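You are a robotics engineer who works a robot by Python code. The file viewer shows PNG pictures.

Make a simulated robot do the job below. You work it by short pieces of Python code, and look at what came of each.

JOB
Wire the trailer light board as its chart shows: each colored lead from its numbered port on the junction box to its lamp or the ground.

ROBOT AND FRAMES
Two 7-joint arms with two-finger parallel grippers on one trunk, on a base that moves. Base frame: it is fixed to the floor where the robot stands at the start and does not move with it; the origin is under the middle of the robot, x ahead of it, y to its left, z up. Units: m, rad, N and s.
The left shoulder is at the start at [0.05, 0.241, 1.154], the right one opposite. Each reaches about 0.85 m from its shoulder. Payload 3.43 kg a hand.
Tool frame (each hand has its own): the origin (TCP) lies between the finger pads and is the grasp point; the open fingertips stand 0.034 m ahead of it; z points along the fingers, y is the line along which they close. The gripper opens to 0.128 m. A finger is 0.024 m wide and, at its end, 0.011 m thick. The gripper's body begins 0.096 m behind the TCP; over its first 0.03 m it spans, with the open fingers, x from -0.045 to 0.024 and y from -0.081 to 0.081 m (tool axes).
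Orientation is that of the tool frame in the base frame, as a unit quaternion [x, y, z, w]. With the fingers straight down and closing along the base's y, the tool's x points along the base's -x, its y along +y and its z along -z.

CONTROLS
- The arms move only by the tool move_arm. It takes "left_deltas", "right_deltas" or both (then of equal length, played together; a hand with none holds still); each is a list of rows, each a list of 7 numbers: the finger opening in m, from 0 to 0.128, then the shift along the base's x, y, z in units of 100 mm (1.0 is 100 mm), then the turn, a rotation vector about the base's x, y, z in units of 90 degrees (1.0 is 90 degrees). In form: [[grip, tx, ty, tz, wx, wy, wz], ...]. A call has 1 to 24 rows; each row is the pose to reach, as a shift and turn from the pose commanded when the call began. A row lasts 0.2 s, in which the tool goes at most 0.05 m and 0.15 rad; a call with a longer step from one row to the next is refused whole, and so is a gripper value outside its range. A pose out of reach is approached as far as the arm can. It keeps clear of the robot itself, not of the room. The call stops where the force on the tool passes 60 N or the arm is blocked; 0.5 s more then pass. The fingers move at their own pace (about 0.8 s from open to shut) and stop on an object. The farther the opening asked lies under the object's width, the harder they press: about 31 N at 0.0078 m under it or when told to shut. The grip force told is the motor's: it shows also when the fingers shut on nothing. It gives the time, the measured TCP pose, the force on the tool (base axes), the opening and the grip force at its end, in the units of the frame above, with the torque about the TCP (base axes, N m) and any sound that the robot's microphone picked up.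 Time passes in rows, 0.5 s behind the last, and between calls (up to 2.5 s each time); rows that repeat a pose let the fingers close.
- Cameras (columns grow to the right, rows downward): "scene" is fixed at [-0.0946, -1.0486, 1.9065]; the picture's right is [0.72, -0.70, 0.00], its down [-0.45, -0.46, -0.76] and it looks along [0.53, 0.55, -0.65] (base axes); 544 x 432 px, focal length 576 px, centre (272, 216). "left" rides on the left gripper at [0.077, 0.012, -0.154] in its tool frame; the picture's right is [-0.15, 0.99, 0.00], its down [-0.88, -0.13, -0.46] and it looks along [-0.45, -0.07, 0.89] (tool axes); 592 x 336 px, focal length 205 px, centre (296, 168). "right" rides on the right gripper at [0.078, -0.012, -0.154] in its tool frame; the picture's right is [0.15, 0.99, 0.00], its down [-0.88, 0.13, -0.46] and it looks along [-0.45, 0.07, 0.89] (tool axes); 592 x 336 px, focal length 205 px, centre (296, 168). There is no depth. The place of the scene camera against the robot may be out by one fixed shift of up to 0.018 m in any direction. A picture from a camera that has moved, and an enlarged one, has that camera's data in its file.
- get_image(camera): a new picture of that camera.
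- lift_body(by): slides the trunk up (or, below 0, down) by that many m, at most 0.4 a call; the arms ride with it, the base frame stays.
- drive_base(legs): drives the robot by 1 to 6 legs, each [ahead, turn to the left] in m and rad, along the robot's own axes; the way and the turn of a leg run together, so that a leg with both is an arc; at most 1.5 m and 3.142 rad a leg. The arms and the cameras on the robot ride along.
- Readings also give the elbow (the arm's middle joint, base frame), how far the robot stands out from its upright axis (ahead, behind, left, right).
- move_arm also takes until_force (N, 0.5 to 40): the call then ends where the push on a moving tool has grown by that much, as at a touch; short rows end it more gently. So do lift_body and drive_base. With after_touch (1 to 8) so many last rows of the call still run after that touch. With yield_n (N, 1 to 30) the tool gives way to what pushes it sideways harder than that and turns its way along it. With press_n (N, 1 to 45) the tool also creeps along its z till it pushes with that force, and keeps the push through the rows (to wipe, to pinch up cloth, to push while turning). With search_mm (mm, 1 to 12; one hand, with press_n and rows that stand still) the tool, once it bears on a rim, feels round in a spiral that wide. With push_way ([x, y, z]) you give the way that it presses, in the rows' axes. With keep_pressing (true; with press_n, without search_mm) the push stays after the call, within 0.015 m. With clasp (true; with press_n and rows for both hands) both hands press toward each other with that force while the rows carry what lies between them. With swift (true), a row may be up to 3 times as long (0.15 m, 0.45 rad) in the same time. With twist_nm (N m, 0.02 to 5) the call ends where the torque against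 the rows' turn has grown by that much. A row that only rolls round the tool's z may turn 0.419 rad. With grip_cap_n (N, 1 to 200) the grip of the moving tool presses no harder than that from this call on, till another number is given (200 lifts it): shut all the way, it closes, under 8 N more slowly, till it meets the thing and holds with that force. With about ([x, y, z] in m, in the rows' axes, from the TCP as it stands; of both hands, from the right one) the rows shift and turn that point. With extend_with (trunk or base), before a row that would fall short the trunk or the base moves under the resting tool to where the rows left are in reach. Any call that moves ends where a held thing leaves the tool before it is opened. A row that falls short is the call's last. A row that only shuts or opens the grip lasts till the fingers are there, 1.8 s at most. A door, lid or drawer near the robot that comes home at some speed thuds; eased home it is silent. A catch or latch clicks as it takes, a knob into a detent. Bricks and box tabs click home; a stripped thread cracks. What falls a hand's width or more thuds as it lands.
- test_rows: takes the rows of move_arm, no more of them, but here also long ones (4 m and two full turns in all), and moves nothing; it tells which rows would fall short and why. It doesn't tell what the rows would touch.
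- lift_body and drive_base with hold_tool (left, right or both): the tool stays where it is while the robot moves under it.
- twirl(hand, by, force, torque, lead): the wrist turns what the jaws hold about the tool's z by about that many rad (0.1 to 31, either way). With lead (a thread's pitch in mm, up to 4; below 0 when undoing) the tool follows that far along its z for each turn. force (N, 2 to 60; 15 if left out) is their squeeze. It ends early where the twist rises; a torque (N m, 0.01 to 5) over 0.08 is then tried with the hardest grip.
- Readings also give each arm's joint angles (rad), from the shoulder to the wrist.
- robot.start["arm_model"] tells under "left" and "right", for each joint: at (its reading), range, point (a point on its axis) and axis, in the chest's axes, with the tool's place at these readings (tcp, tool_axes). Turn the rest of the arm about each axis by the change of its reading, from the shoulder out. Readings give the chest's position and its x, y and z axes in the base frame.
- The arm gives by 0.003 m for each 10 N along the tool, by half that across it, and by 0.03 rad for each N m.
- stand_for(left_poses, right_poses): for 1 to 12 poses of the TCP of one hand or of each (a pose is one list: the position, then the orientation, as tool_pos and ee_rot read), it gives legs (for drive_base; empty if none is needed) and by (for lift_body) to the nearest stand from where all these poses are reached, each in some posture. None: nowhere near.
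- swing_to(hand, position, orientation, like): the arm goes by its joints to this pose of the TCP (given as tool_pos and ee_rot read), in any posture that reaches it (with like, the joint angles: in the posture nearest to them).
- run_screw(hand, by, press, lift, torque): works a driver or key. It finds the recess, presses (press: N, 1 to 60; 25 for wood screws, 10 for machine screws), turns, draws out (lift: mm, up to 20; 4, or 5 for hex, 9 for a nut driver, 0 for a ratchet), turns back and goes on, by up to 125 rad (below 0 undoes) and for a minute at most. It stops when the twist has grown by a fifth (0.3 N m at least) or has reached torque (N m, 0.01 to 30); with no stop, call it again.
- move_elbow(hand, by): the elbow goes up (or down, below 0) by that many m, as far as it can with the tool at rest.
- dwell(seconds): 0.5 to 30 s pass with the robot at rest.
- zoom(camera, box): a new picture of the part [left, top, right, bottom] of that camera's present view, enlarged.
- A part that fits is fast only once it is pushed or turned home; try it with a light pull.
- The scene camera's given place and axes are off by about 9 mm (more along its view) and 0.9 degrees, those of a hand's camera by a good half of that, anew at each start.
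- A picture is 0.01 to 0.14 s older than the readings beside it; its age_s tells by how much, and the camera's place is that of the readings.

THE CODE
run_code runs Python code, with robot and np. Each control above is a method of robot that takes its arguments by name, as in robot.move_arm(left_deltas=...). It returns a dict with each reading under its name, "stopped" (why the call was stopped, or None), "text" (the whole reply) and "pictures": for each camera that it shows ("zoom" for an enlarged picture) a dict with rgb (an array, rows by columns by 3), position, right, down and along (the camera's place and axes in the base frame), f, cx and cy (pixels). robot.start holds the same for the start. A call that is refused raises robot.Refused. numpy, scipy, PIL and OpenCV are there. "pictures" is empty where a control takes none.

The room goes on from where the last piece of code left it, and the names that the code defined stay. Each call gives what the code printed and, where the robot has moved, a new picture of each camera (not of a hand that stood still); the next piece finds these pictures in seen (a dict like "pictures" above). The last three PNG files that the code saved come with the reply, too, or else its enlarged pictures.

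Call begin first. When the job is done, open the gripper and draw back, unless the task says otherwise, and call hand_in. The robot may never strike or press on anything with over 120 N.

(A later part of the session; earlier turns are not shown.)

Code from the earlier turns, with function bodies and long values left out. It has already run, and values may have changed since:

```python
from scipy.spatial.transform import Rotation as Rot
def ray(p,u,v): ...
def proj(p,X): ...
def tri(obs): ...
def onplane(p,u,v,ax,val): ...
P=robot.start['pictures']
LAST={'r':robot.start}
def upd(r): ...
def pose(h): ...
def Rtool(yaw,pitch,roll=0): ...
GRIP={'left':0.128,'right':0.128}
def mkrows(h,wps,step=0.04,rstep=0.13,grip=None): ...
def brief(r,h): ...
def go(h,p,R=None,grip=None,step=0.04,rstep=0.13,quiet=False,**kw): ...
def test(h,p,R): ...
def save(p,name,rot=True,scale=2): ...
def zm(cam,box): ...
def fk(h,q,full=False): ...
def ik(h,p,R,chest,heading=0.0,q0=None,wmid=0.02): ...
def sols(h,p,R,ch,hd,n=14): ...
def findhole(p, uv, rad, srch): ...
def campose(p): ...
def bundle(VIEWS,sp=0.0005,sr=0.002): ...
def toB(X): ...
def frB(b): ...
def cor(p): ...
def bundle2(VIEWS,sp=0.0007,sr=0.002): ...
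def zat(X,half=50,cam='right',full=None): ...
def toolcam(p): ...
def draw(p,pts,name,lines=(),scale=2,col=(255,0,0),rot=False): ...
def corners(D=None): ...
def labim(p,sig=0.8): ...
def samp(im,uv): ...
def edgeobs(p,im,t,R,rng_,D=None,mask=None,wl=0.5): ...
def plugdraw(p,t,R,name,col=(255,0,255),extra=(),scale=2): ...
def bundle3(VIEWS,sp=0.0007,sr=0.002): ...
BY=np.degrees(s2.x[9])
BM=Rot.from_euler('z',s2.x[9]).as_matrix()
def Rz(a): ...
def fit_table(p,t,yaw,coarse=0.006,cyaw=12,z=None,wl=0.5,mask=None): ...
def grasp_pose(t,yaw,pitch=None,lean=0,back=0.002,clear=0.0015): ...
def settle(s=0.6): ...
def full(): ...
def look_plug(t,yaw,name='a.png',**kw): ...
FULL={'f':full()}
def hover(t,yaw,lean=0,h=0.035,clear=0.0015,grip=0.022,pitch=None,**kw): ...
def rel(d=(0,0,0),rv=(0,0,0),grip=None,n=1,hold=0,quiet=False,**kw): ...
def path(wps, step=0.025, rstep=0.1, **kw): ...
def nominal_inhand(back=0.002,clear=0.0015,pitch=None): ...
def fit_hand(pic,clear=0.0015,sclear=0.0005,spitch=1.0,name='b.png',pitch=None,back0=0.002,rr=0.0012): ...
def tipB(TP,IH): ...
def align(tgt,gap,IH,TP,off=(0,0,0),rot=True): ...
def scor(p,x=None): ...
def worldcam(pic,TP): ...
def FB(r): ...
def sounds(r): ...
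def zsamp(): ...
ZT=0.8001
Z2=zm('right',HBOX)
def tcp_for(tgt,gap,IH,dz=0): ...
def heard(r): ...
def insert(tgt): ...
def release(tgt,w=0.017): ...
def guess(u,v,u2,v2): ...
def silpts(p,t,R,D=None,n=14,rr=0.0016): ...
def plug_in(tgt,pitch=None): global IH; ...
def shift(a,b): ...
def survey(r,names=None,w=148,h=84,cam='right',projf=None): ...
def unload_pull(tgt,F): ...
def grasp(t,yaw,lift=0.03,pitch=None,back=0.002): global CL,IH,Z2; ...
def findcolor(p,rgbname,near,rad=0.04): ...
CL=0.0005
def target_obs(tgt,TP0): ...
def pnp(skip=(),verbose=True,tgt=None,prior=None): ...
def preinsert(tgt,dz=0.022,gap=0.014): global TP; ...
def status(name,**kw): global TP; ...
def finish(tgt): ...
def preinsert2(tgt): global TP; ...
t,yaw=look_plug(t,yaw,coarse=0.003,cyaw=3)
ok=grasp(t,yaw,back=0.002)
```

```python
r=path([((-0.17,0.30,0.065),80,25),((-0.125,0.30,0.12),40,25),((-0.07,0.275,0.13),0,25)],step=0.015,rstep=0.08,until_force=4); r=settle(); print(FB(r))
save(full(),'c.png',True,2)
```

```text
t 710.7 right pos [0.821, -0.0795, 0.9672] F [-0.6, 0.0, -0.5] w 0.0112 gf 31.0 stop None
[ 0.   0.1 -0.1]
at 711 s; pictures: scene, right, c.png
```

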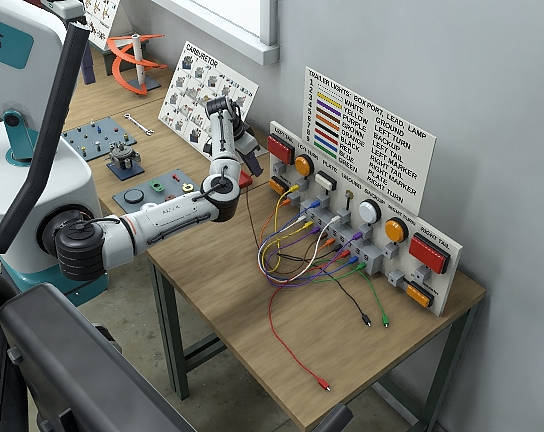

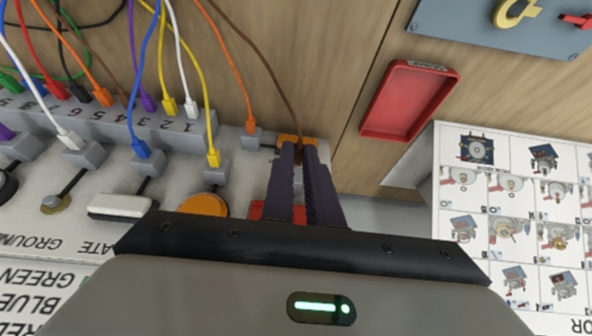

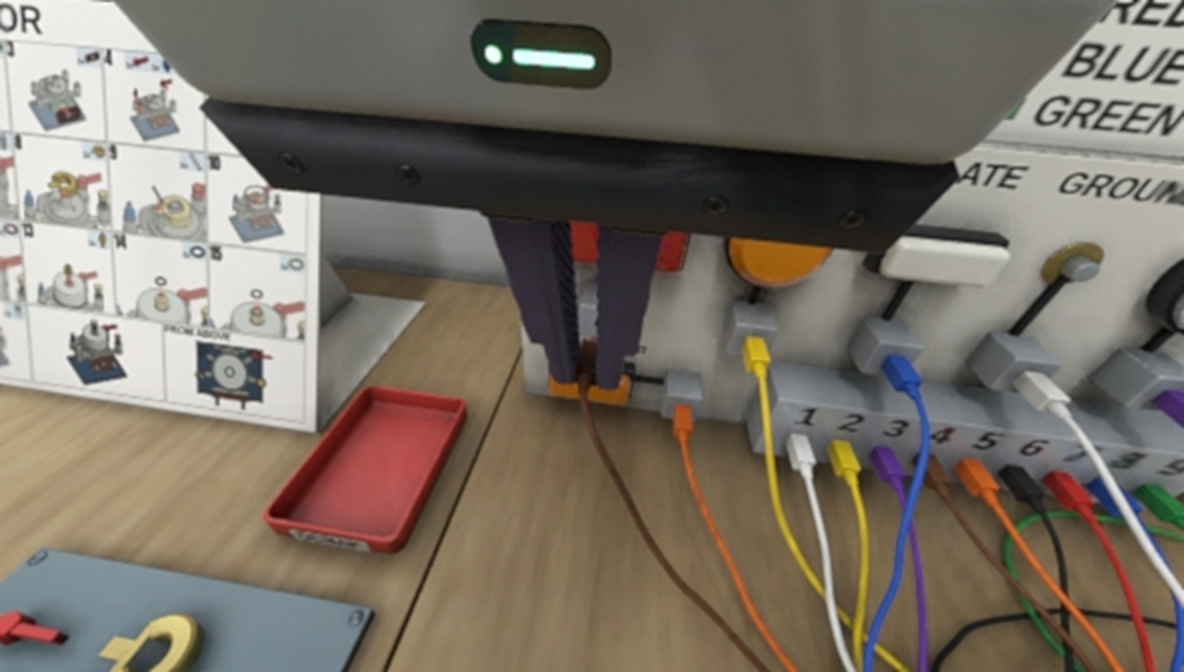

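```python
print(LAST['r']['right_joint angles'])
e=preinsert2('LTAIL')
if np.abs(e[1:]).max()<1.0 and abs(e[0]+7)<1.5: print(finish('LTAIL'))
```

```text
[1.471, 0.07, -1.316, 1.1, 0.998, -1.511, 0.993]
[0.1 0.  0.3]
target hole: shift px [1.2 3.4] scale 1.128 n 20 score 57
pnp ['LTAIL'] d [-0.3 -0.2 -0.5 -0.1  0.4 -0.2] sd [0.57 0.16 0.45] maxres 0.22
tip-hole mm [-9.44  0.15 -1.11] rot deg [ 0.15  0.06 -0.1 ]
t 715.0 right pos [0.8582, -0.0819, 0.9437] F [-0.2, 0.2, -0.1] w 0.0112 gf 30.7 stop None
target hole: shift px [0.6 2.5] scale 1.126 n 24 score 49
pnp ['LTAIL'] d [-0.2 -0.1 -0.4 -0.   0.3 -0.1] sd [0.5  0.16 0.4 ] maxres 0.18
tip-hole mm [-7.39 -0.35  0.15] rot deg [-0.21 -0.44  0.05]
inhand back 3.0 clear 1.0 dpitch 0.0 res [0.3 0.3 0.5 0.7 0.5 0.9 0.9 0.5 0.3 0.3 0.9]
t 716.4 right pos [0.8639, -0.0832, 0.9425] F [0.6, 0.6, -0.8] w 0.0112 gf 30.7 stop None
(0.0, (-0.4, -0.1, 0.2))
(1.5, (-0.7, -1.4, 1.3))
(3.0, (-1.6, -1.3, 0.4))
(4.5, (-3.4, -0.9, 0.1))
(6.0, (-4.8, -0.2, 0.3))
(7.5, (-6.1, -0.9, 0.4))
(9.0, (-8.2, -0.8, 0.3))
(10.5, (-9.7, -1.4, 0.2))
(12.0, (-8.2, -0.9, -0.3))
(13.5, (-8.3, -0.4, -0.2), 'heard: snap')
(15.0, (-10.1, -0.8, 0.2))
(16.5, (-13.1, -2.0, 0.3))
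snap True
[-2.1  0.6 -1.3] []
[ 1.   2.1 -0.9] []
[1.3 2.6 0. ] []
[ 4.4  3.6 -2.1] []
pnp [] d [0. 0. 0. 0. 0. 0.] sd [0.8 0.8 0.8] maxres None
tip-hole mm [11.46 -0.2   0.01] rot deg [0.08 0.03 0.24]
open [ 0.4  0.5 -0.1] 0.0169 []
t 736.2 right pos [0.8312, -0.0788, 1.0221] F [0.4, 0.2, 0.0] w 0.0169 gf 0.1 stop None
[]
True
at 736 s; pictures: scene, right, b.png, a.png, c.png
```

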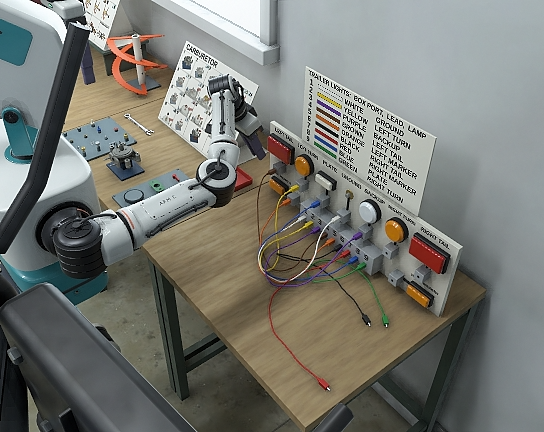

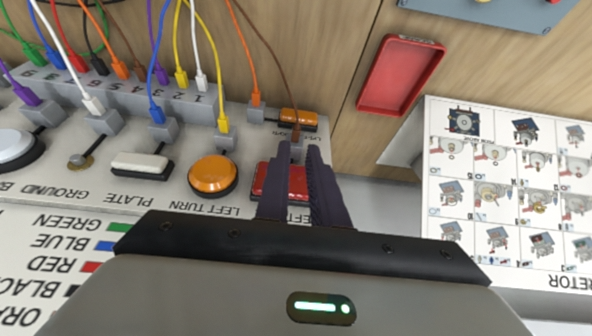

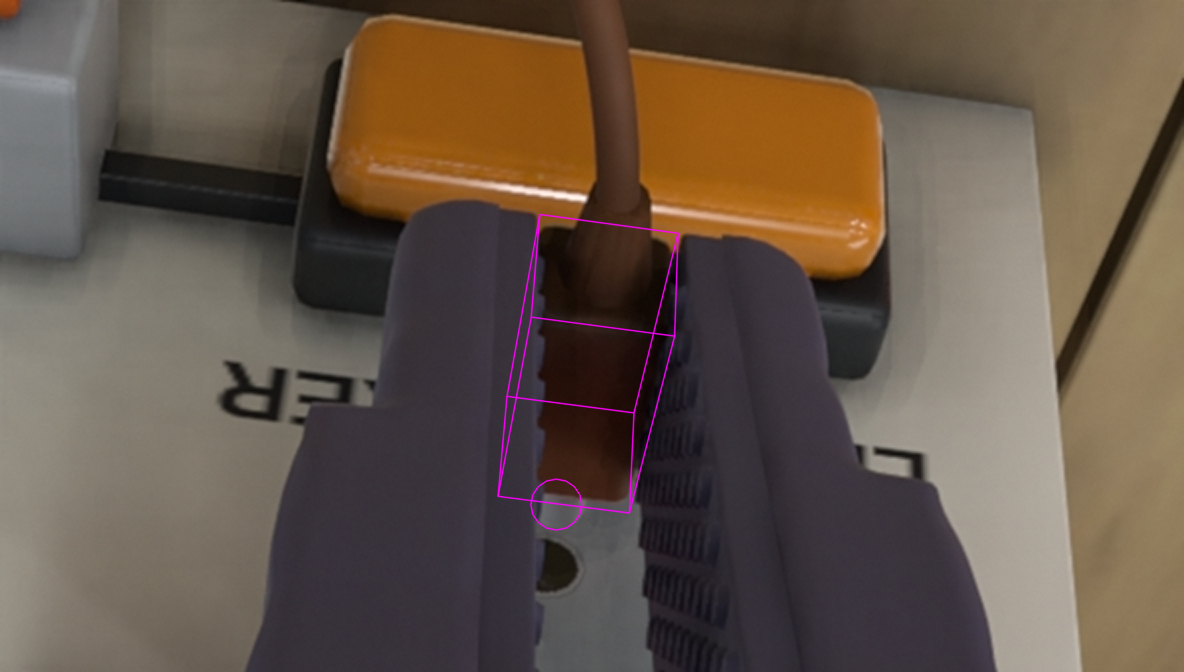

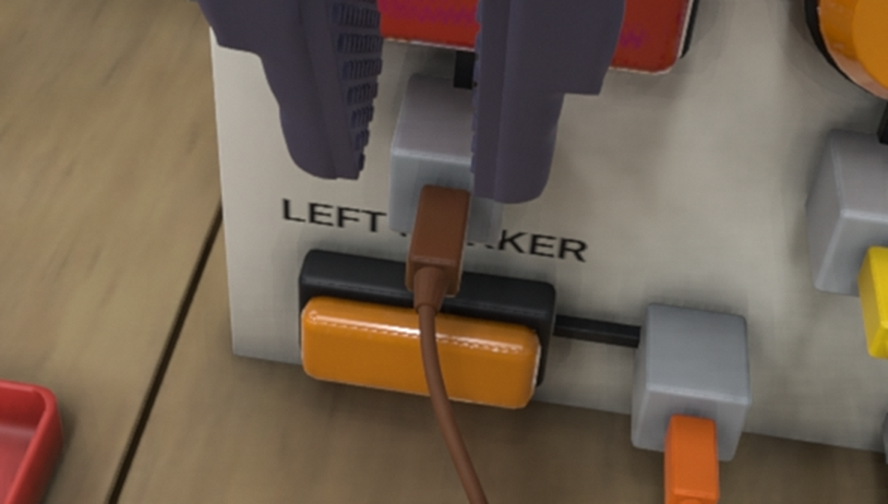

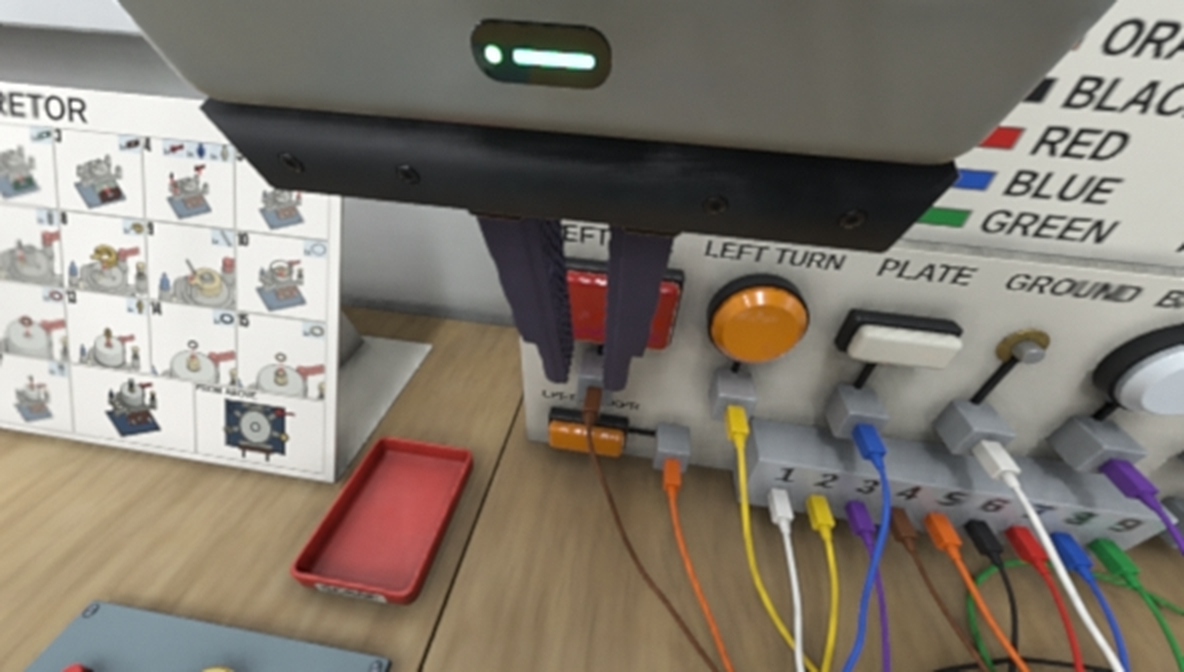

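```python
GRIP['right']=0.022
r=path([((-0.18,0.20,0.22),0,25),((-0.22,-0.10,0.22),-30,20),((-0.19,-0.26,0.15),-90,20)],step=0.04,rstep=0.13); settle(); FULL['f']=full()
save(FULL['f'],'b.png',False,2)
save(zm('scene',[240,190,460,400]),'c.png',False,2)
```

```text
t 741.8 right pos [0.6425, -0.5957, 0.9873] F [0.0, 0.6, 0.0] w 0.0221 gf 0.0 stop None
at 742 s; pictures: scene, right, b.png, c.png
```

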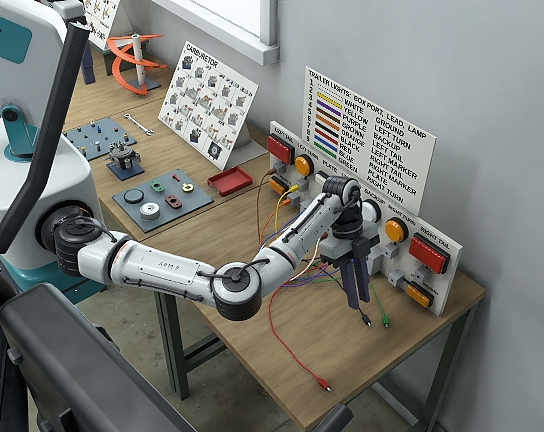

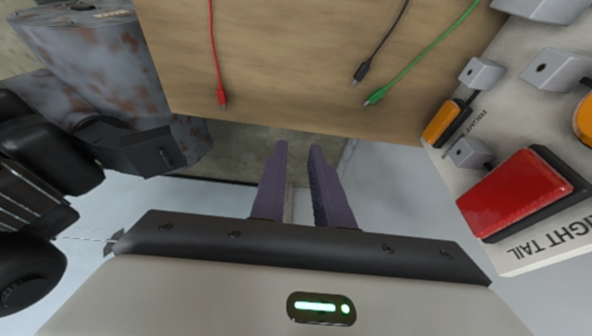

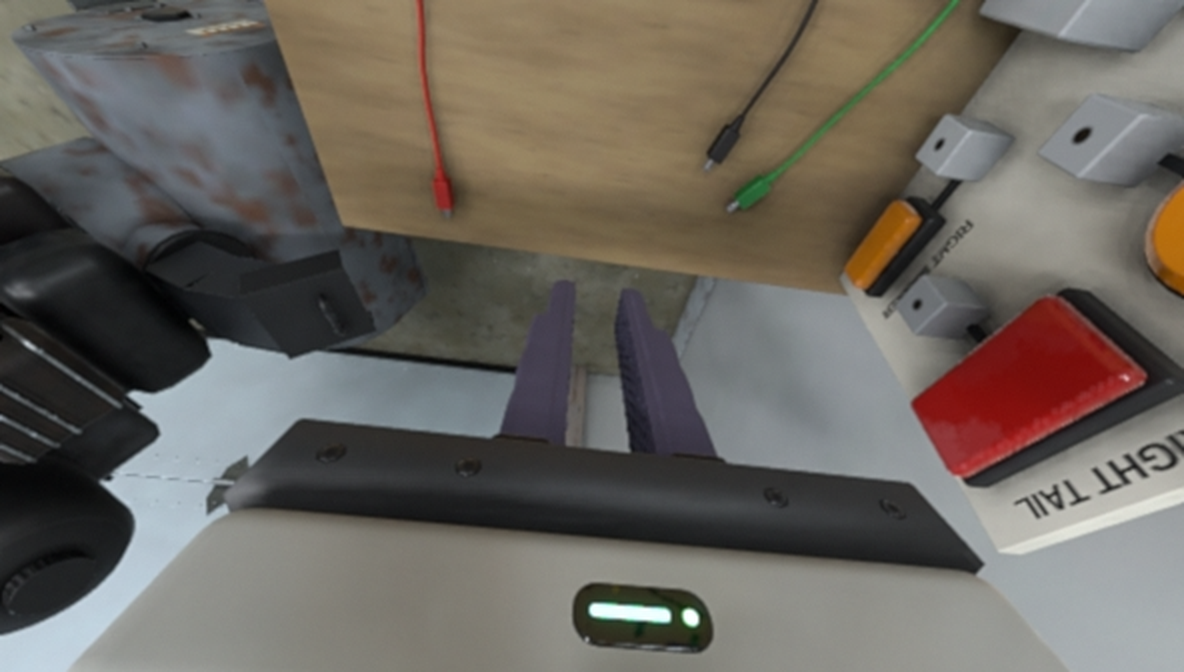

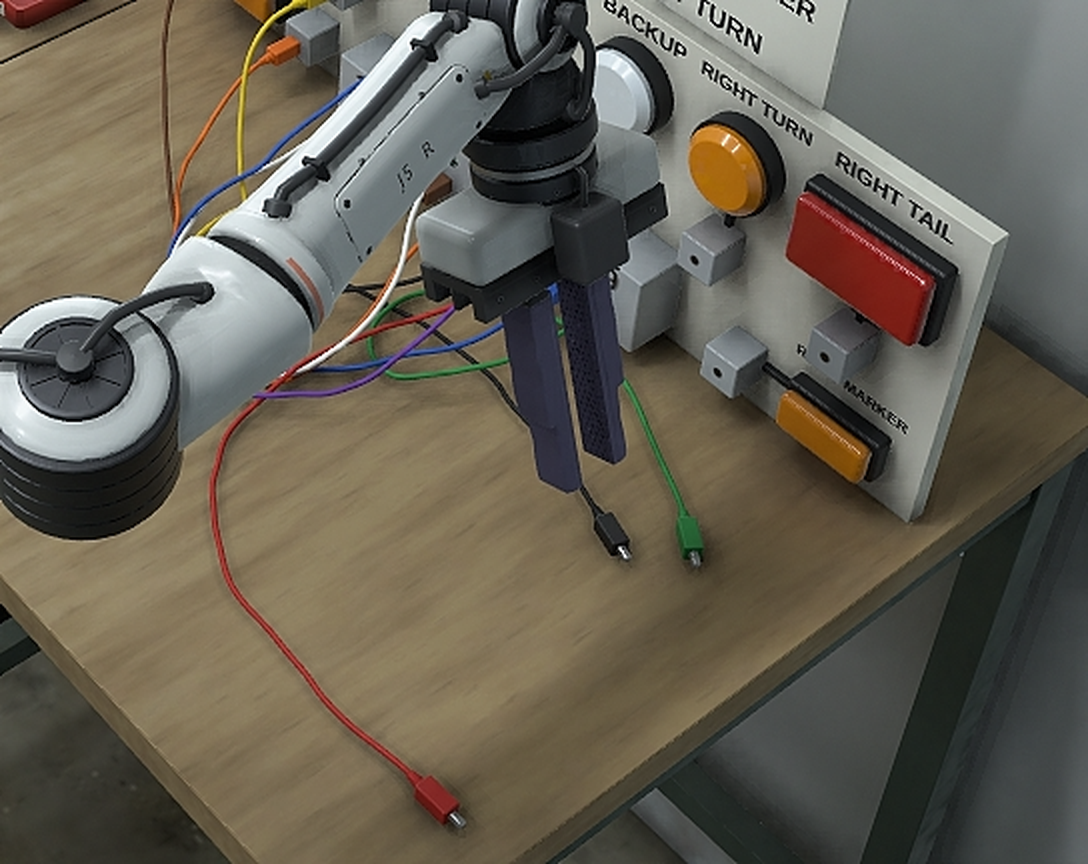

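```python
tG,yawG=look_plug(*guess(381,92,369,102),name='a.png')
tK,yawK=look_plug(*guess(366,63,358,79),name='b.png',wl=1.0)
tR,yawR=look_plug(*guess(220,88,223,104),name='c.png')
HANDPTS={'rail':[(x,y,z) for x in(-0.03,0.024) for y in(-0.066,0.066) for z in(-0.096,-0.16)],
 'cam':[(x,y,z) for x in(0.055,0.11) for y in(-0.04,0.01) for z in(-0.145,-0.20)],
 'wrist':[(0.05*np.cos(a),0.05*np.sin(a),z) for a in np.linspace(0,6.28,12) for z in(-0.17,-0.28)]}
def clearance(p,R):
    for k,v in HANDPTS.items():
        B=toB(p+R.apply(np.array(v))); i=B[:,0].argmax(); print('  ',k,np.round(B[i]*1000),'lowest',np.round(B[:,2].min()*1000))
for nm,(t_,y_) in dict(green=(tG,yawG),black=(tK,yawK)).items():
    for pt,ln in ((25,0),(15,0),(10,0),(25,8)):
        print(nm,pt,ln); clearance(*grasp_pose(t_,y_,pitch=pt,lean=ln))
# lamp faces
for nm,uv in dict(rtail_lo=(456,201),rtail_hi=(481,238)).items(): print(nm,[np.round(toB(onplane(FULL['f'],*uv,2,z))*1000) for z in (0.94,0.99)])
```

```text
plug [ -81.5473 -276.7986  -31.7623] yawB -125.6 err 0.25
plug [-112.672  -247.5296  -31.7623] yawB -106.5 err 0.49
plug [-314.7277 -319.106   -31.7623] yawB -88.3 err 0.22
green 25 0
   rail [  40. -220.  134.] lowest 76.0
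   cam [  50. -111.  134.] lowest 85.0
   wrist [  51. -170.  245.] lowest 133.0
green 15 0
   rail [  23. -244.  148.] lowest 86.0
   cam [  32. -136.  164.] lowest 111.0
   wrist [  22. -210.  265.] lowest 151.0
green 10 0
   rail [  14. -257.  153.] lowest 90.0
   cam [  21. -150.  177.] lowest 123.0
   wrist [   7. -231.  271.] lowest 158.0
green 25 8
   rail [  21. -207.  142.] lowest 66.0
   cam [ 31. -97. 134.] lowest 78.0
   wrist [  19. -147.  248.] lowest 131.0
black 25 0
   rail [ -16. -154.  134.] lowest 76.0
   cam [-43. -48. 134.] lowest 85.0
   wrist [ -22. -103.  245.] lowest 133.0
black 15 0
   rail [ -25. -183.  148.] lowest 86.0
   cam [-52. -77. 164.] lowest 111.0
   wrist [ -36. -150.  265.] lowest 151.0
black 10 0
   rail [ -29. -198.  153.] lowest 90.0
   cam [-57. -94. 177.] lowest 123.0
   wrist [ -44. -175.  271.] lowest 158.0
black 25 8
   rail [ -39. -176.   85.] lowest 66.0
   cam [-65. -65.  85.] lowest 78.0
   wrist [ -60. -140.  150.] lowest 131.0
rtail_lo [array([  40., -335.,  102.]), array([ -32., -275.,  152.])]
rtail_hi [array([ 155., -427.,  102.]), array([  50., -340.,  152.])]
at 742 s; pictures: a.png, b.png, c.png
```

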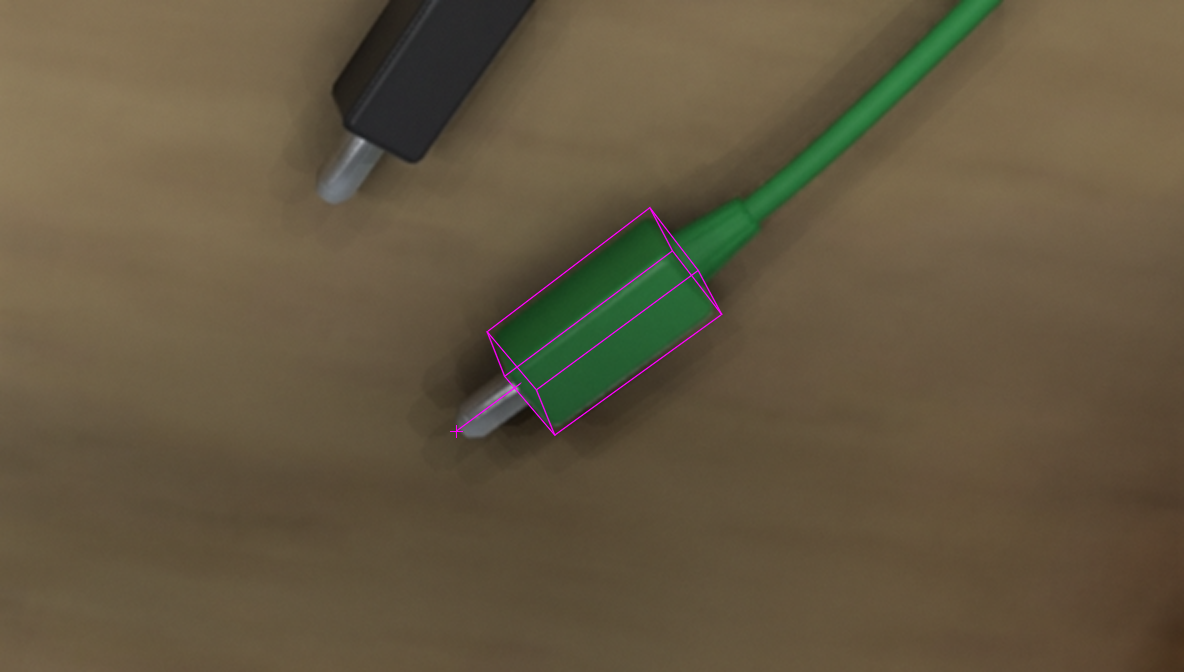

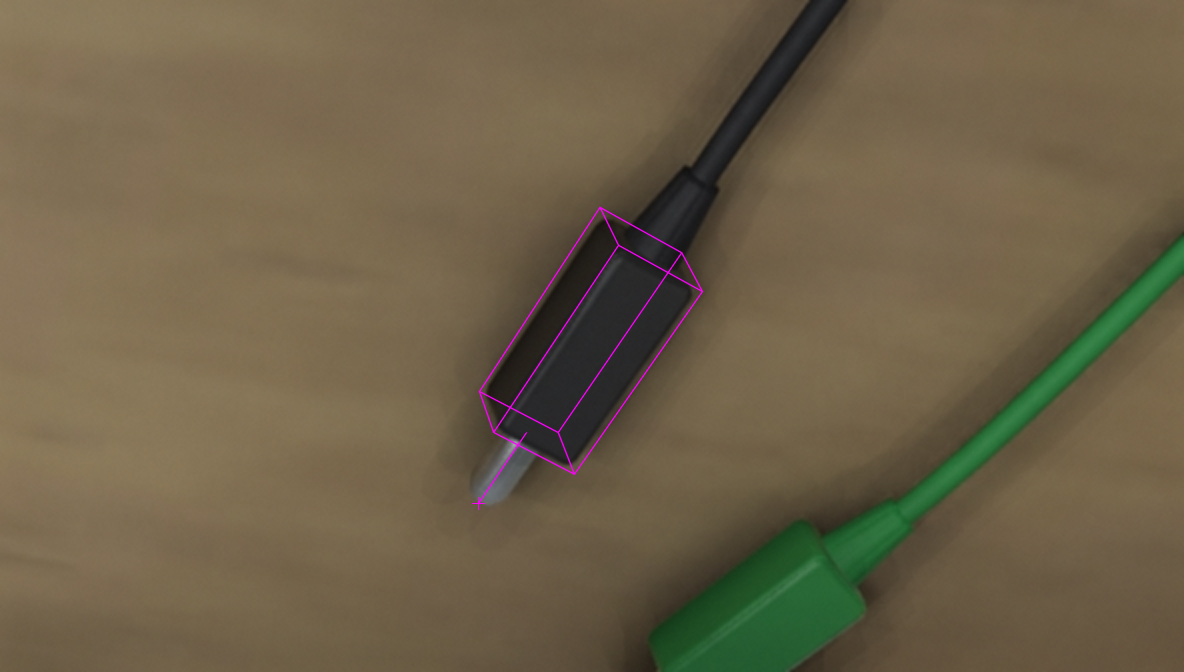

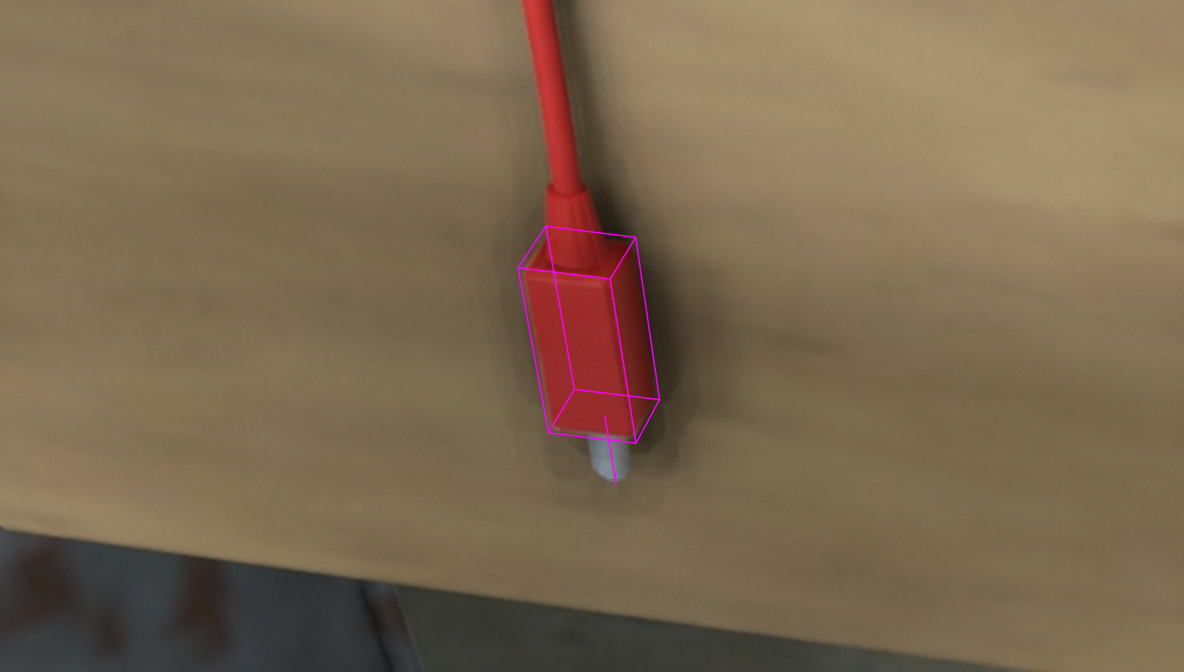

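```python
rr_=LAST['r']; ch=np.array(rr_['chest position']); hd=np.arctan2(rr_['chest axes'][0][1],rr_['chest axes'][0][0]); qn=np.array(rr_['right_joint angles'])
def chk(nm,p,R):
    q,e1,e2=ik('right',p,R,ch,hd,qn,wmid=0.003); print(nm,np.round(q,2),round(e1,4),round(e2,3)); clearance(p,R)
for pt,ln in ((5,10),(3,12),(8,14)): chk('green now %d %d'%(pt,ln),*grasp_pose(tG,yawG,pitch=pt,lean=ln))
def TB(x,y): 
    t=frB([x,y,0]); t[2]=ZT+0.006; return t
chk('green A',*grasp_pose(TB(-0.135,-0.315),BY-125,pitch=20))
chk('green B',*grasp_pose(TB(-0.175,-0.295),BY-125,pitch=25))
chk('black',*grasp_pose(tK,yawK,pitch=25))
ih=nominal_inhand(0.003,0.001)
for k in ('RTAIL','RM','RTURN'): chk(k,*tcp_for(k,-0.016,ih))
```

```text
green now 5 10 [ 1.34  0.48 -0.93  0.13  0.88 -1.28  1.86] 0.0045 0.011
   rail [ -18. -262.  102.] lowest 79.0
   cam [ -16. -153.  133.] lowest 124.0
   wrist [ -43. -240.  171.] lowest 155.0
green now 3 12 [ 1.28  0.58 -0.97  0.34  0.96 -1.3   1.94] 0.0 0.0
   rail [ -24. -263.  104.] lowest 76.0
   cam [ -25. -154.  136.] lowest 125.0
   wrist [ -53. -242.  172.] lowest 153.0
green now 8 14 [ 1.25  0.58 -0.96  0.42  0.84 -1.33  2.04] 0.0 0.0
   rail [ -21. -251.  103.] lowest 71.0
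   cam [ -19. -140.  125.] lowest 113.0
   wrist [ -48. -224.  170.] lowest 148.0
green A [ 1.35  0.49 -1.21  0.13  0.95 -1.46  1.86] 0.0203 0.053
   rail [ -22. -269.  142.] lowest 82.0
   cam [ -14. -160.  150.] lowest 98.0
   wrist [ -17. -226.  256.] lowest 142.0
green B [ 1.3   0.58 -1.31  0.4   0.99 -1.6   2.03] 0.0 0.0
   rail [ -54. -237.  134.] lowest 76.0
   cam [ -46. -128.  134.] lowest 85.0
   wrist [ -43. -186.  245.] lowest 133.0
black [ 1.32  0.42 -1.25  0.3   0.86 -1.5   1.79] 0.0 0.0
   rail [ -16. -154.  134.] lowest 76.0
   cam [-43. -48. 134.] lowest 85.0
   wrist [ -22. -103.  245.] lowest 133.0
RTAIL [ 1.54  0.59 -1.55  0.13  1.77 -1.14 -0.49] 0.0082 0.02
   rail [ -24. -209.  205.] lowest 182.0
   cam [-121. -315.  213.] lowest 190.0
   wrist [ -39. -289.  279.] lowest 238.0
RM [ 1.32  0.67 -1.23  0.54  1.38 -1.06 -0.16] 0.0 0.0
   rail [ -24. -271.  133.] lowest 110.0
   cam [-121. -245.  141.] lowest 118.0
   wrist [ -39. -219.  207.] lowest 166.0
RTURN [ 1.48  0.75 -1.39  0.77  1.43 -1.16  0.03] 0.0 0.0
   rail [ -24. -238.  205.] lowest 182.0
   cam [-121. -212.  213.] lowest 190.0
   wrist [ -39. -186.  279.] lowest 238.0
at 742 s; pictures: none, as the robot has not moved
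```

```python
Lp=robot.get_image(camera='left')['pictures']['left']
Lz=zm('left',[130,0,390,148]); save(Lz,'a.png',False,2); save(Lp,'b.png',False,2)
print(Lp['position'],LAST['r']['stands out'],LAST['r']['robot x, y, heading'],LAST['r']['chest position'])
ps=[tcp_for('RTAIL',-0.02,ih),grasp_pose(tG,yawG,pitch=5,lean=10),grasp_pose(TB(-0.135,-0.315),BY-125,pitch=20),grasp_pose(tR,yawR)]
print(robot.stand_for(right_poses=[[float(x) for x in np.r_[p,R.as_quat()]] for p,R in ps])['text'])
```

```text
[0.3981 0.1763 1.4765] [0.576, 0.28, 0.481, 0.565] [0.1912, -0.009, -0.1] [0.1897, -0.009, 1.1695]
legs: [[0.0, -1.107], [0.1677, 0.0], [0.0, 1.368]]
by: 0.0
at 742 s; pictures: scene, a.png, b.png
```

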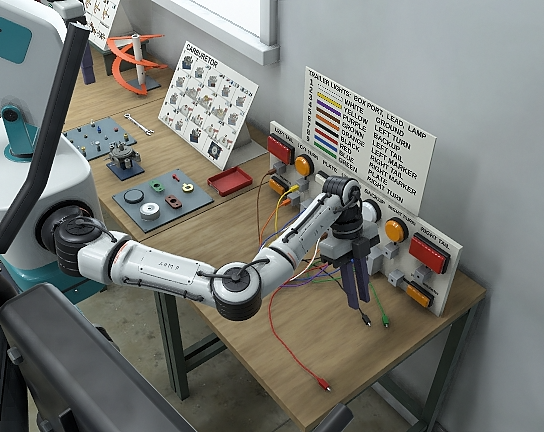

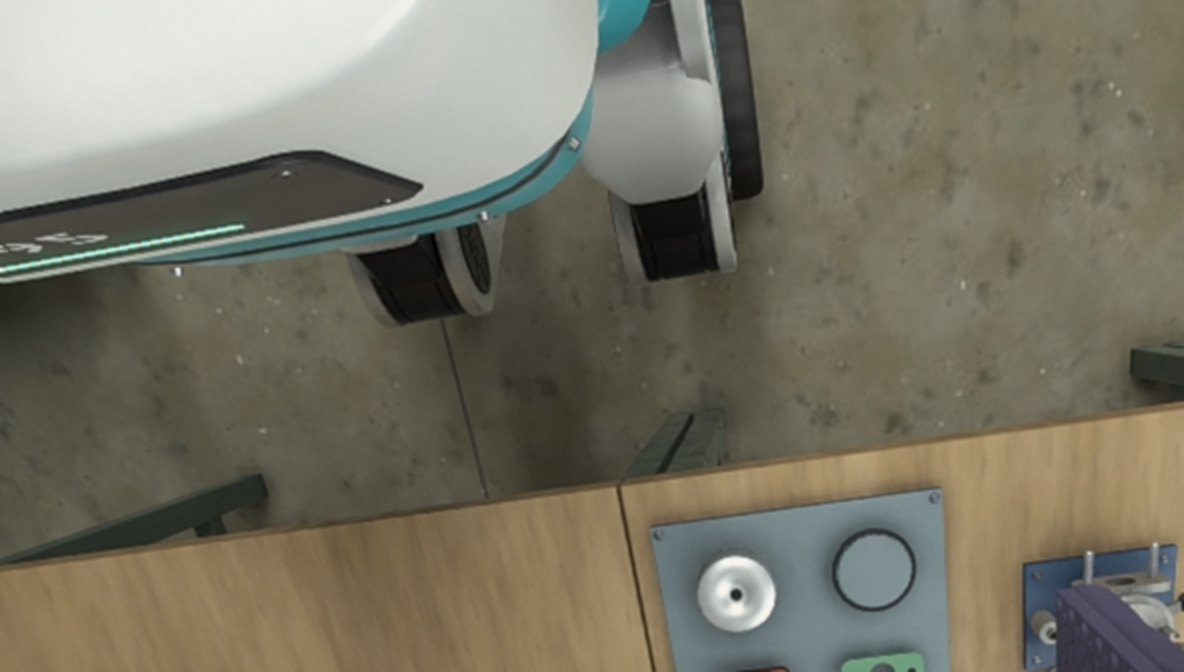

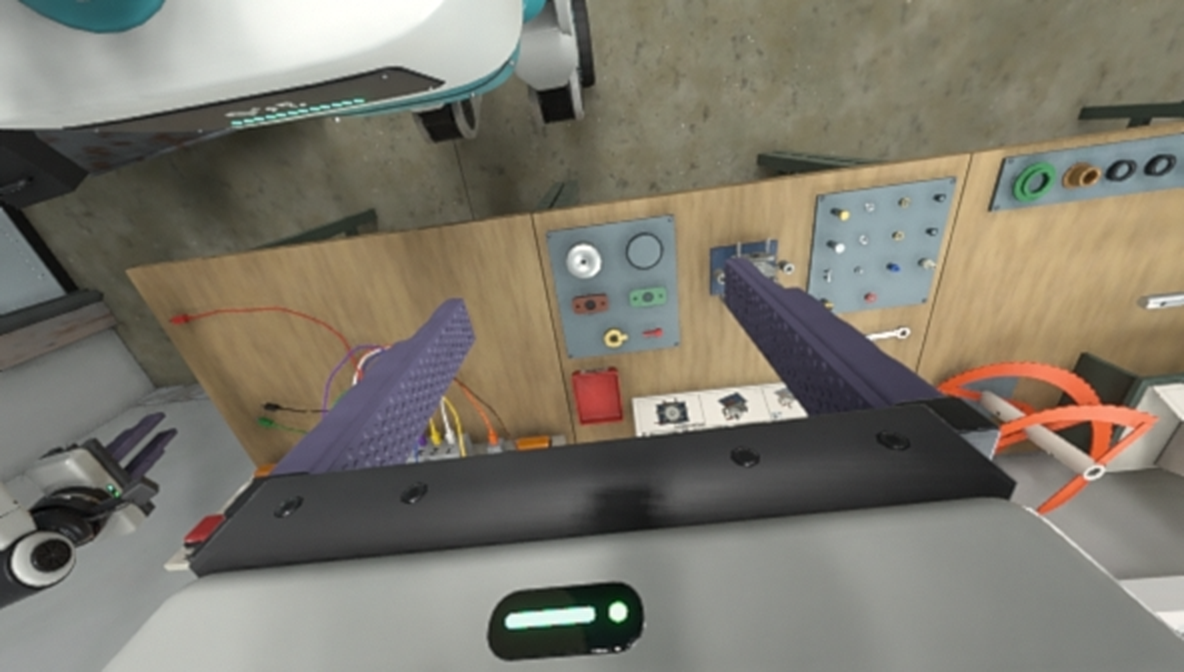

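```python
print('knees at start',tri([(P['left'],266,57),(P['right'],345,62)]),tri([(P['left'],327,47),(P['right'],402,69)]))
for z in (0.3,0.45,0.6): print(z,onplane(Lz,215,161,2,z),onplane(Lz,343,139,2,z))
print('edge',onplane(Lz,310,243,2,0.8),'leg foot',onplane(Lz,346,206,2,0.0))
for z in (0.9,1.0,1.1): print('chest',z,onplane(Lz,60,133,2,z))
ch0,hd0=ch.copy(),hd
for nm,dx,dh in (('ahead5',0.05,0),('turn.2',0,0.2),('ahead4+turn.1',0.04,0.1)):
    ch=ch0+[dx,-0.05*dx,0]; hd=hd0+dh; print('==',nm)
    for k,(p,R) in zip(('rtail','green','greenA','red'),ps):
        q,e1,e2=ik('right',p,R,ch,hd,qn,wmid=0.003); print(k,np.round(q,2),round(e1,4))
ch,hd=ch0,hd0
```

```text
knees at start (array([ 0.1854, -0.1334,  0.4585]), [array([0.1, 0.5]), array([ 0.1, -0.5])]) (array([0.1785, 0.1372, 0.4036]), [array([-0.1, -0.9]), array([-0.3,  0.9])])
0.3 [ 0.3431 -0.1962  0.3   ] [0.3713 0.1003 0.3   ]
0.45 [ 0.3501 -0.1487  0.45  ] [0.3747 0.11   0.45  ]
0.6 [ 0.3571 -0.1012  0.6   ] [0.3781 0.1197 0.6   ]
edge [0.4971 0.0511 0.8   ] leg foot [0.5375 0.0406 0.    ]
chest 0.9 [ 0.3041 -0.1599  0.9   ]
chest 1.0 [ 0.3204 -0.1016  1.    ]
chest 1.1 [ 0.3367 -0.0433  1.1   ]
== ahead5
rtail [ 1.5   0.92 -1.47  0.71  1.6  -1.14 -0.22] 0.0
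green [ 1.23  0.86 -1.24  0.82  1.19 -1.37  2.17] 0.0
greenA [ 1.29  0.71 -1.3   0.5   1.07 -1.57  2.  ] 0.0
red [ 0.42  1.59 -0.83  1.92  1.03 -1.36  2.04] 0.0
== turn.2
rtail [ 1.35  1.05 -1.08  0.59  1.39 -1.22 -0.3 ] 0.0
green [ 1.11  1.01 -1.03  0.74  1.14 -1.38  2.11] 0.0
greenA [ 1.26  0.82 -1.15  0.3   0.99 -1.53  1.89] 0.0
red [ 0.67  1.79 -1.22  1.88  1.13 -1.19  2.09] 0.0
== ahead4+turn.1
rtail [ 1.36  1.07 -1.19  0.8   1.45 -1.21 -0.19] 0.0
green [ 1.15  1.01 -1.17  0.91  1.2  -1.37  2.2 ] 0.0
greenA [ 1.25  0.89 -1.3   0.64  1.13 -1.58  2.05] 0.0
red [ 0.68  1.74 -1.19  1.95  1.07 -1.24  2.09] 0.0
at 742 s; pictures: none, as the robot has not moved
```

```python
r=upd(robot.drive_base(legs=[[0.04,0.08]],hold_tool='right',until_force=10)); print(r['text'])
r=path([((-0.15,-0.22,0.17),-30,25),((-0.11,-0.22,0.14),0,25)],step=0.04,rstep=0.13); settle()
TP=pnp()
rr_=LAST['r']; ch=np.array(rr_['chest position']); hd=np.arctan2(rr_['chest axes'][0][1],rr_['chest axes'][0][0]); qn=np.array(rr_['right_joint angles'])
for pt,ln in ((3,10),(0,8),(0,10)): chk('green now %d %d'%(pt,ln),*grasp_pose(tG,yawG,pitch=pt,lean=ln))
save(full(),'c.png',True,2)
```

```text
time_s: 744.2
left_tool_pos: [0.5026, 0.1755, 1.322]
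left_ee_rot: [0.009, 1.0, -0.002, -0.001]
left_contact_force: [-0.7, 0.1, 0.4]
left_ft_torque: [0.02, 0.03, 0.02]
left_grip_width: 0.128
left_grasp_force: 0.0
left_joint angles: [2.943, 0.632, -2.012, 1.62, -0.48, 1.977, -2.168]
left_elbow: [0.3456, 0.3922, 1.4218]
right_tool_pos: [0.642, -0.596, 0.9868]
right_ee_rot: [0.736, 0.655, -0.13, 0.115]
right_contact_force: [0.0, -0.7, 0.5]
right_ft_torque: [-0.01, -0.01, -0.04]
right_grip_width: 0.0221
right_grasp_force: 0.1
right_joint angles: [1.4, 1.344, -1.236, 1.564, 1.187, -1.834, 1.805]
right_elbow: [0.3596, -0.5527, 1.16]
trunk travel left (down, up): [-0.339, 0.062]
robot x, y, heading: [0.2298, -0.012, -0.021]
stands out: [0.495, 0.28, 0.482, 0.601]
chest position: [0.2293, -0.0113, 1.1672]
chest axes: [[0.9998, -0.0182, 0.0], [0.0182, 0.9998, -0.0001], [0.0, 0.0001, 1.0]]
t 748.6 right pos [0.7258, -0.5641, 0.9773] F [-0.4, 0.1, 0.7] w 0.0221 gf 0.2 stop None
pnp ['RTAIL'] d [-0.1 -0.1 -0.1 -0.   0.1 -0.1] sd [0.67 0.32 0.5 ] maxres 0.01
green now 3 10 [ 1.3   1.02 -1.44  0.89  1.38 -1.28  2.19] 0.0 0.0
   rail [ -20. -266.  102.] lowest 80.0
   cam [ -20. -157.  137.] lowest 128.0
   wrist [ -47. -246.  172.] lowest 156.0
green now 0 8 [ 1.24  1.   -1.31  0.82  1.38 -1.31  2.11] 0.0 0.0
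   rail [ -20. -274.  102.] lowest 83.0
   cam [ -21. -168.  142.] lowest 135.0
   wrist [ -47. -259.  172.] lowest 159.0
green now 0 10 [ 1.28  1.05 -1.43  0.9   1.43 -1.25  2.16] 0.0 0.0
   rail [ -24. -271.  103.] lowest 80.0
   cam [ -26. -164.  142.] lowest 133.0
   wrist [ -53. -254.  173.] lowest 156.0
at 749 s; pictures: scene, right, left, c.png
```

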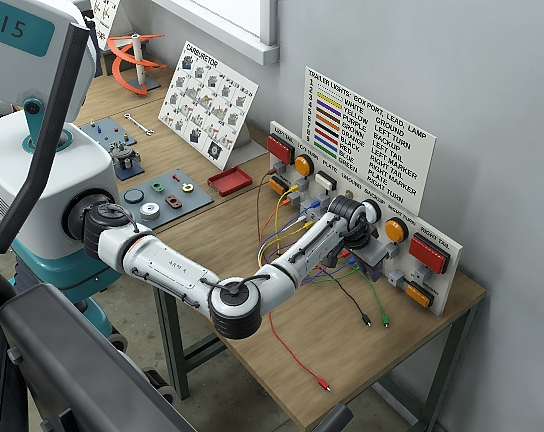

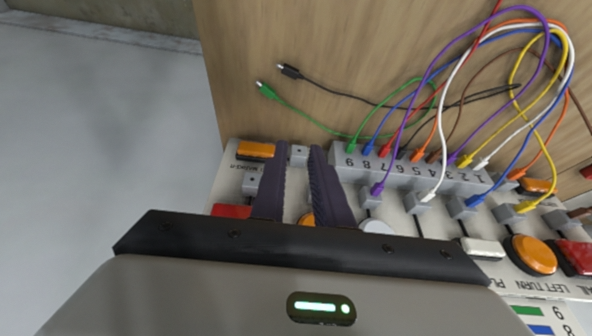

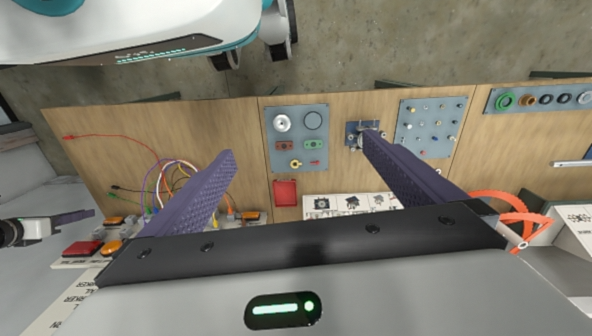

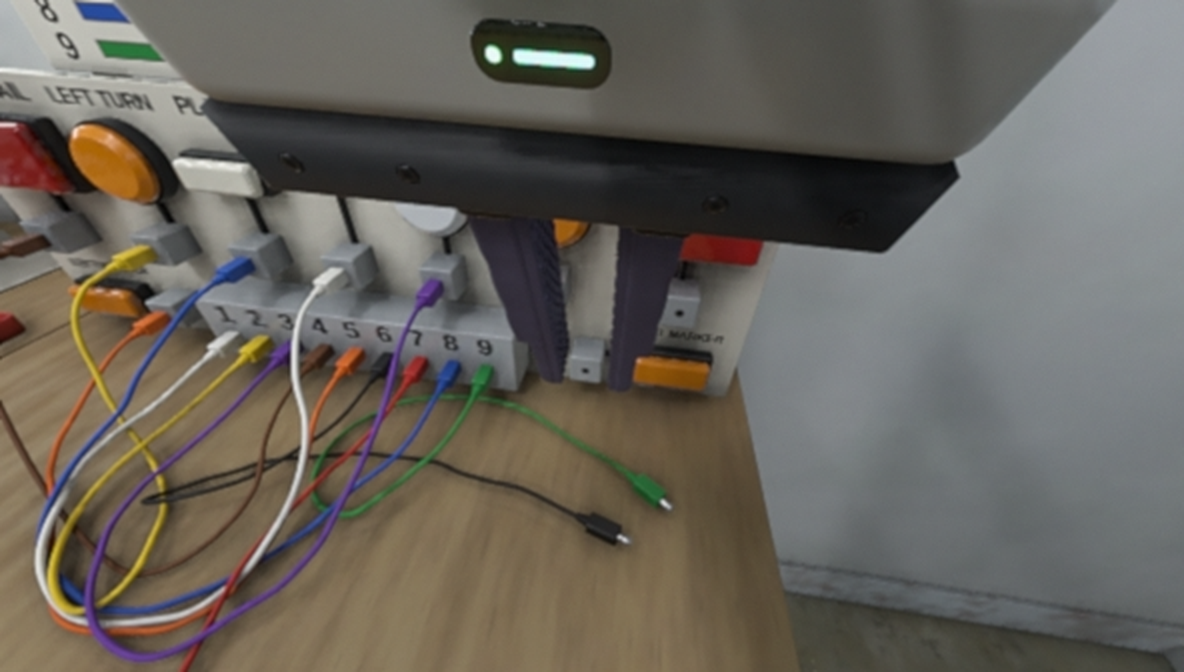

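```python
LEAN=7
p_,R_=grasp_pose(tG,yawG,pitch=0,lean=LEAN,back=0.0,clear=0.004); clearance(p_,R_)
r=path([((-0.16,-0.25,0.16),-80,12)],step=0.04,rstep=0.13)
r=go('right',p_+BM@[-0.05,0,0.10],R_)
up=(Rz(yawG)*Rot.from_euler('x',np.radians(LEAN))).apply([0,0,1])
r=go('right',p_+up*0.04,R_,step=0.015,until_force=4); settle(); FULL['f']=full()
t,yaw=look_plug(tG,yawG,coarse=0.004,cyaw=6)
print(LAST['r']['right_joint angles'])
```

```text
rail [ -20. -277.  103.] lowest 87.0
   cam [ -20. -171.  145.] lowest 139.0
   wrist [ -46. -262.  174.] lowest 163.0
t 752.0 right pos [0.6741, -0.588, 0.9957] F [0.7, -0.1, 0.1] w 0.0221 gf 0.1 stop None
t 753.8 right pos [0.705, -0.6064, 0.9389] F [-0.6, 0.0, -0.6] w 0.0221 gf 0.0 stop None
t 757.3 right pos [0.7498, -0.6112, 0.8782] F [0.3, 0.2, -0.6] w 0.0221 gf 0.0 stop None
plug [ -80.2924 -277.5695  -31.7623] yawB -125.7 err 0.03
[1.211, 1.03, -1.121, 0.892, 1.279, -1.454, 2.107]
at 758 s; pictures: scene, right, a.png
```

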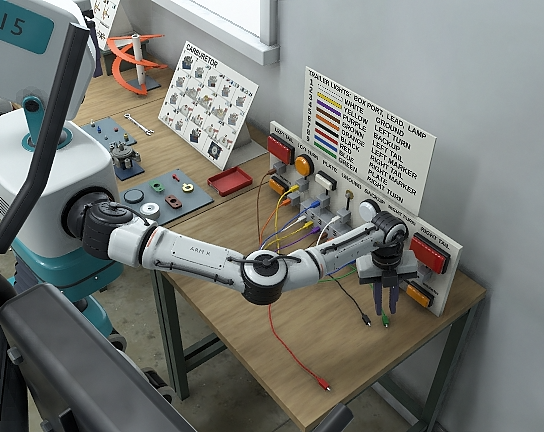

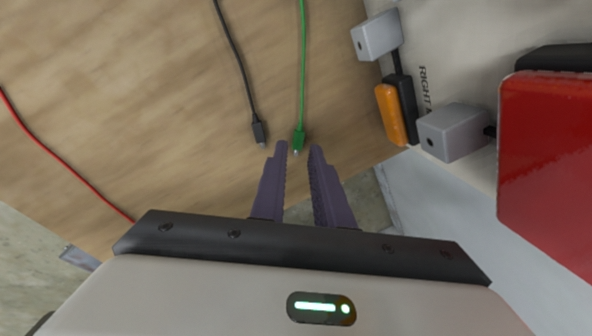

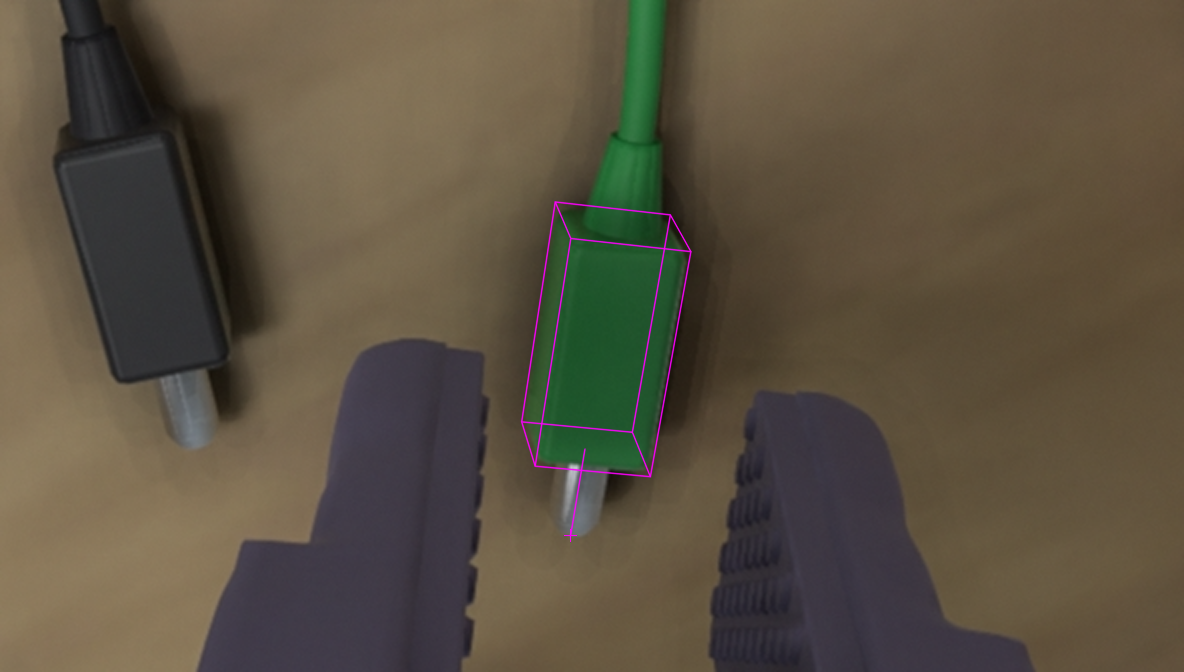

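```python
p_,R_=grasp_pose(t,yaw,pitch=0,lean=LEAN,back=0.0,clear=0.004)
r=go('right',p_,R_,step=0.006,until_force=4); r=settle(0.5); print(FB(r))
r=rel(grip=0.0,hold=2); print(FB(r))
assert 0.0095<r['right_grip_width']<0.0125
r=rel(BM@[-0.003,0,0.014],n=2,hold=1)
tn=TB(-0.138,-0.312); pn,Rn=grasp_pose(tn,BY-122,pitch=0,lean=0,back=0.0,clear=0.0035)
go('right',pn+[0,0,0.014],Rn,step=0.012,rstep=0.05,until_force=4); r=go('right',pn+[0,0,0.002],Rn,step=0.004,until_force=3); r=settle(0.5); F=FB(r)
for i in range(9):
    if F[2]>0.8: break
    r=rel([0,0,-0.0007],hold=3,quiet=True); F=FB(r)
print(i,F)
r=rel(grip=0.022,hold=2); r=rel([0,0,0.045],n=3,hold=2); print(heard(r)); settle(); FULL['f']=full()
t,yaw=look_plug(tn,BY-124,coarse=0.008,cyaw=12)
chk('regrasp',*grasp_pose(t,yaw,pitch=20))
```

```text
t 760.0 right pos [0.7546, -0.6129, 0.8375] F [0.1, 0.1, 0.1] w 0.0221 gf 0.2 stop None
[ 0.2  0.1 -0. ]
t 761.6 right pos [0.755, -0.6127, 0.8379] F [-0.4, 0.3, 1.2] w 0.0109 gf 30.6 stop None
[-0.4  0.1  0.2]
t 762.4 right pos [0.753, -0.6139, 0.8512] F [-0.2, 0.3, 0.0] w 0.0109 gf 30.6 stop None
t 765.4 right pos [0.6947, -0.6436, 0.8528] F [-0.9, -0.4, -0.7] w 0.0109 gf 31.1 stop None
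t 766.6 right pos [0.6977, -0.6439, 0.8388] F [0.2, 0.1, 0.7] w 0.0109 gf 31.3 stop None
3 [-0.3 -0.4  0.9]
t 771.0 right pos [0.6971, -0.6445, 0.8369] F [-0.3, -0.3, 0.1] w 0.0219 gf 0.0 stop None
t 772.1 right pos [0.6971, -0.6456, 0.8817] F [0.1, -0.3, 0.4] w 0.0219 gf 0.0 stop None
[]
plug [-137.546  -311.9647  -31.7623] yawB -121.7 err 0.23
regrasp [ 1.29  0.91 -1.43  0.72  1.2  -1.55  2.06] 0.0 0.0
   rail [ -28. -260.  142.] lowest 82.0
   cam [ -26. -150.  150.] lowest 98.0
   wrist [ -25. -217.  256.] lowest 142.0
at 773 s; pictures: scene, right, a.png
```

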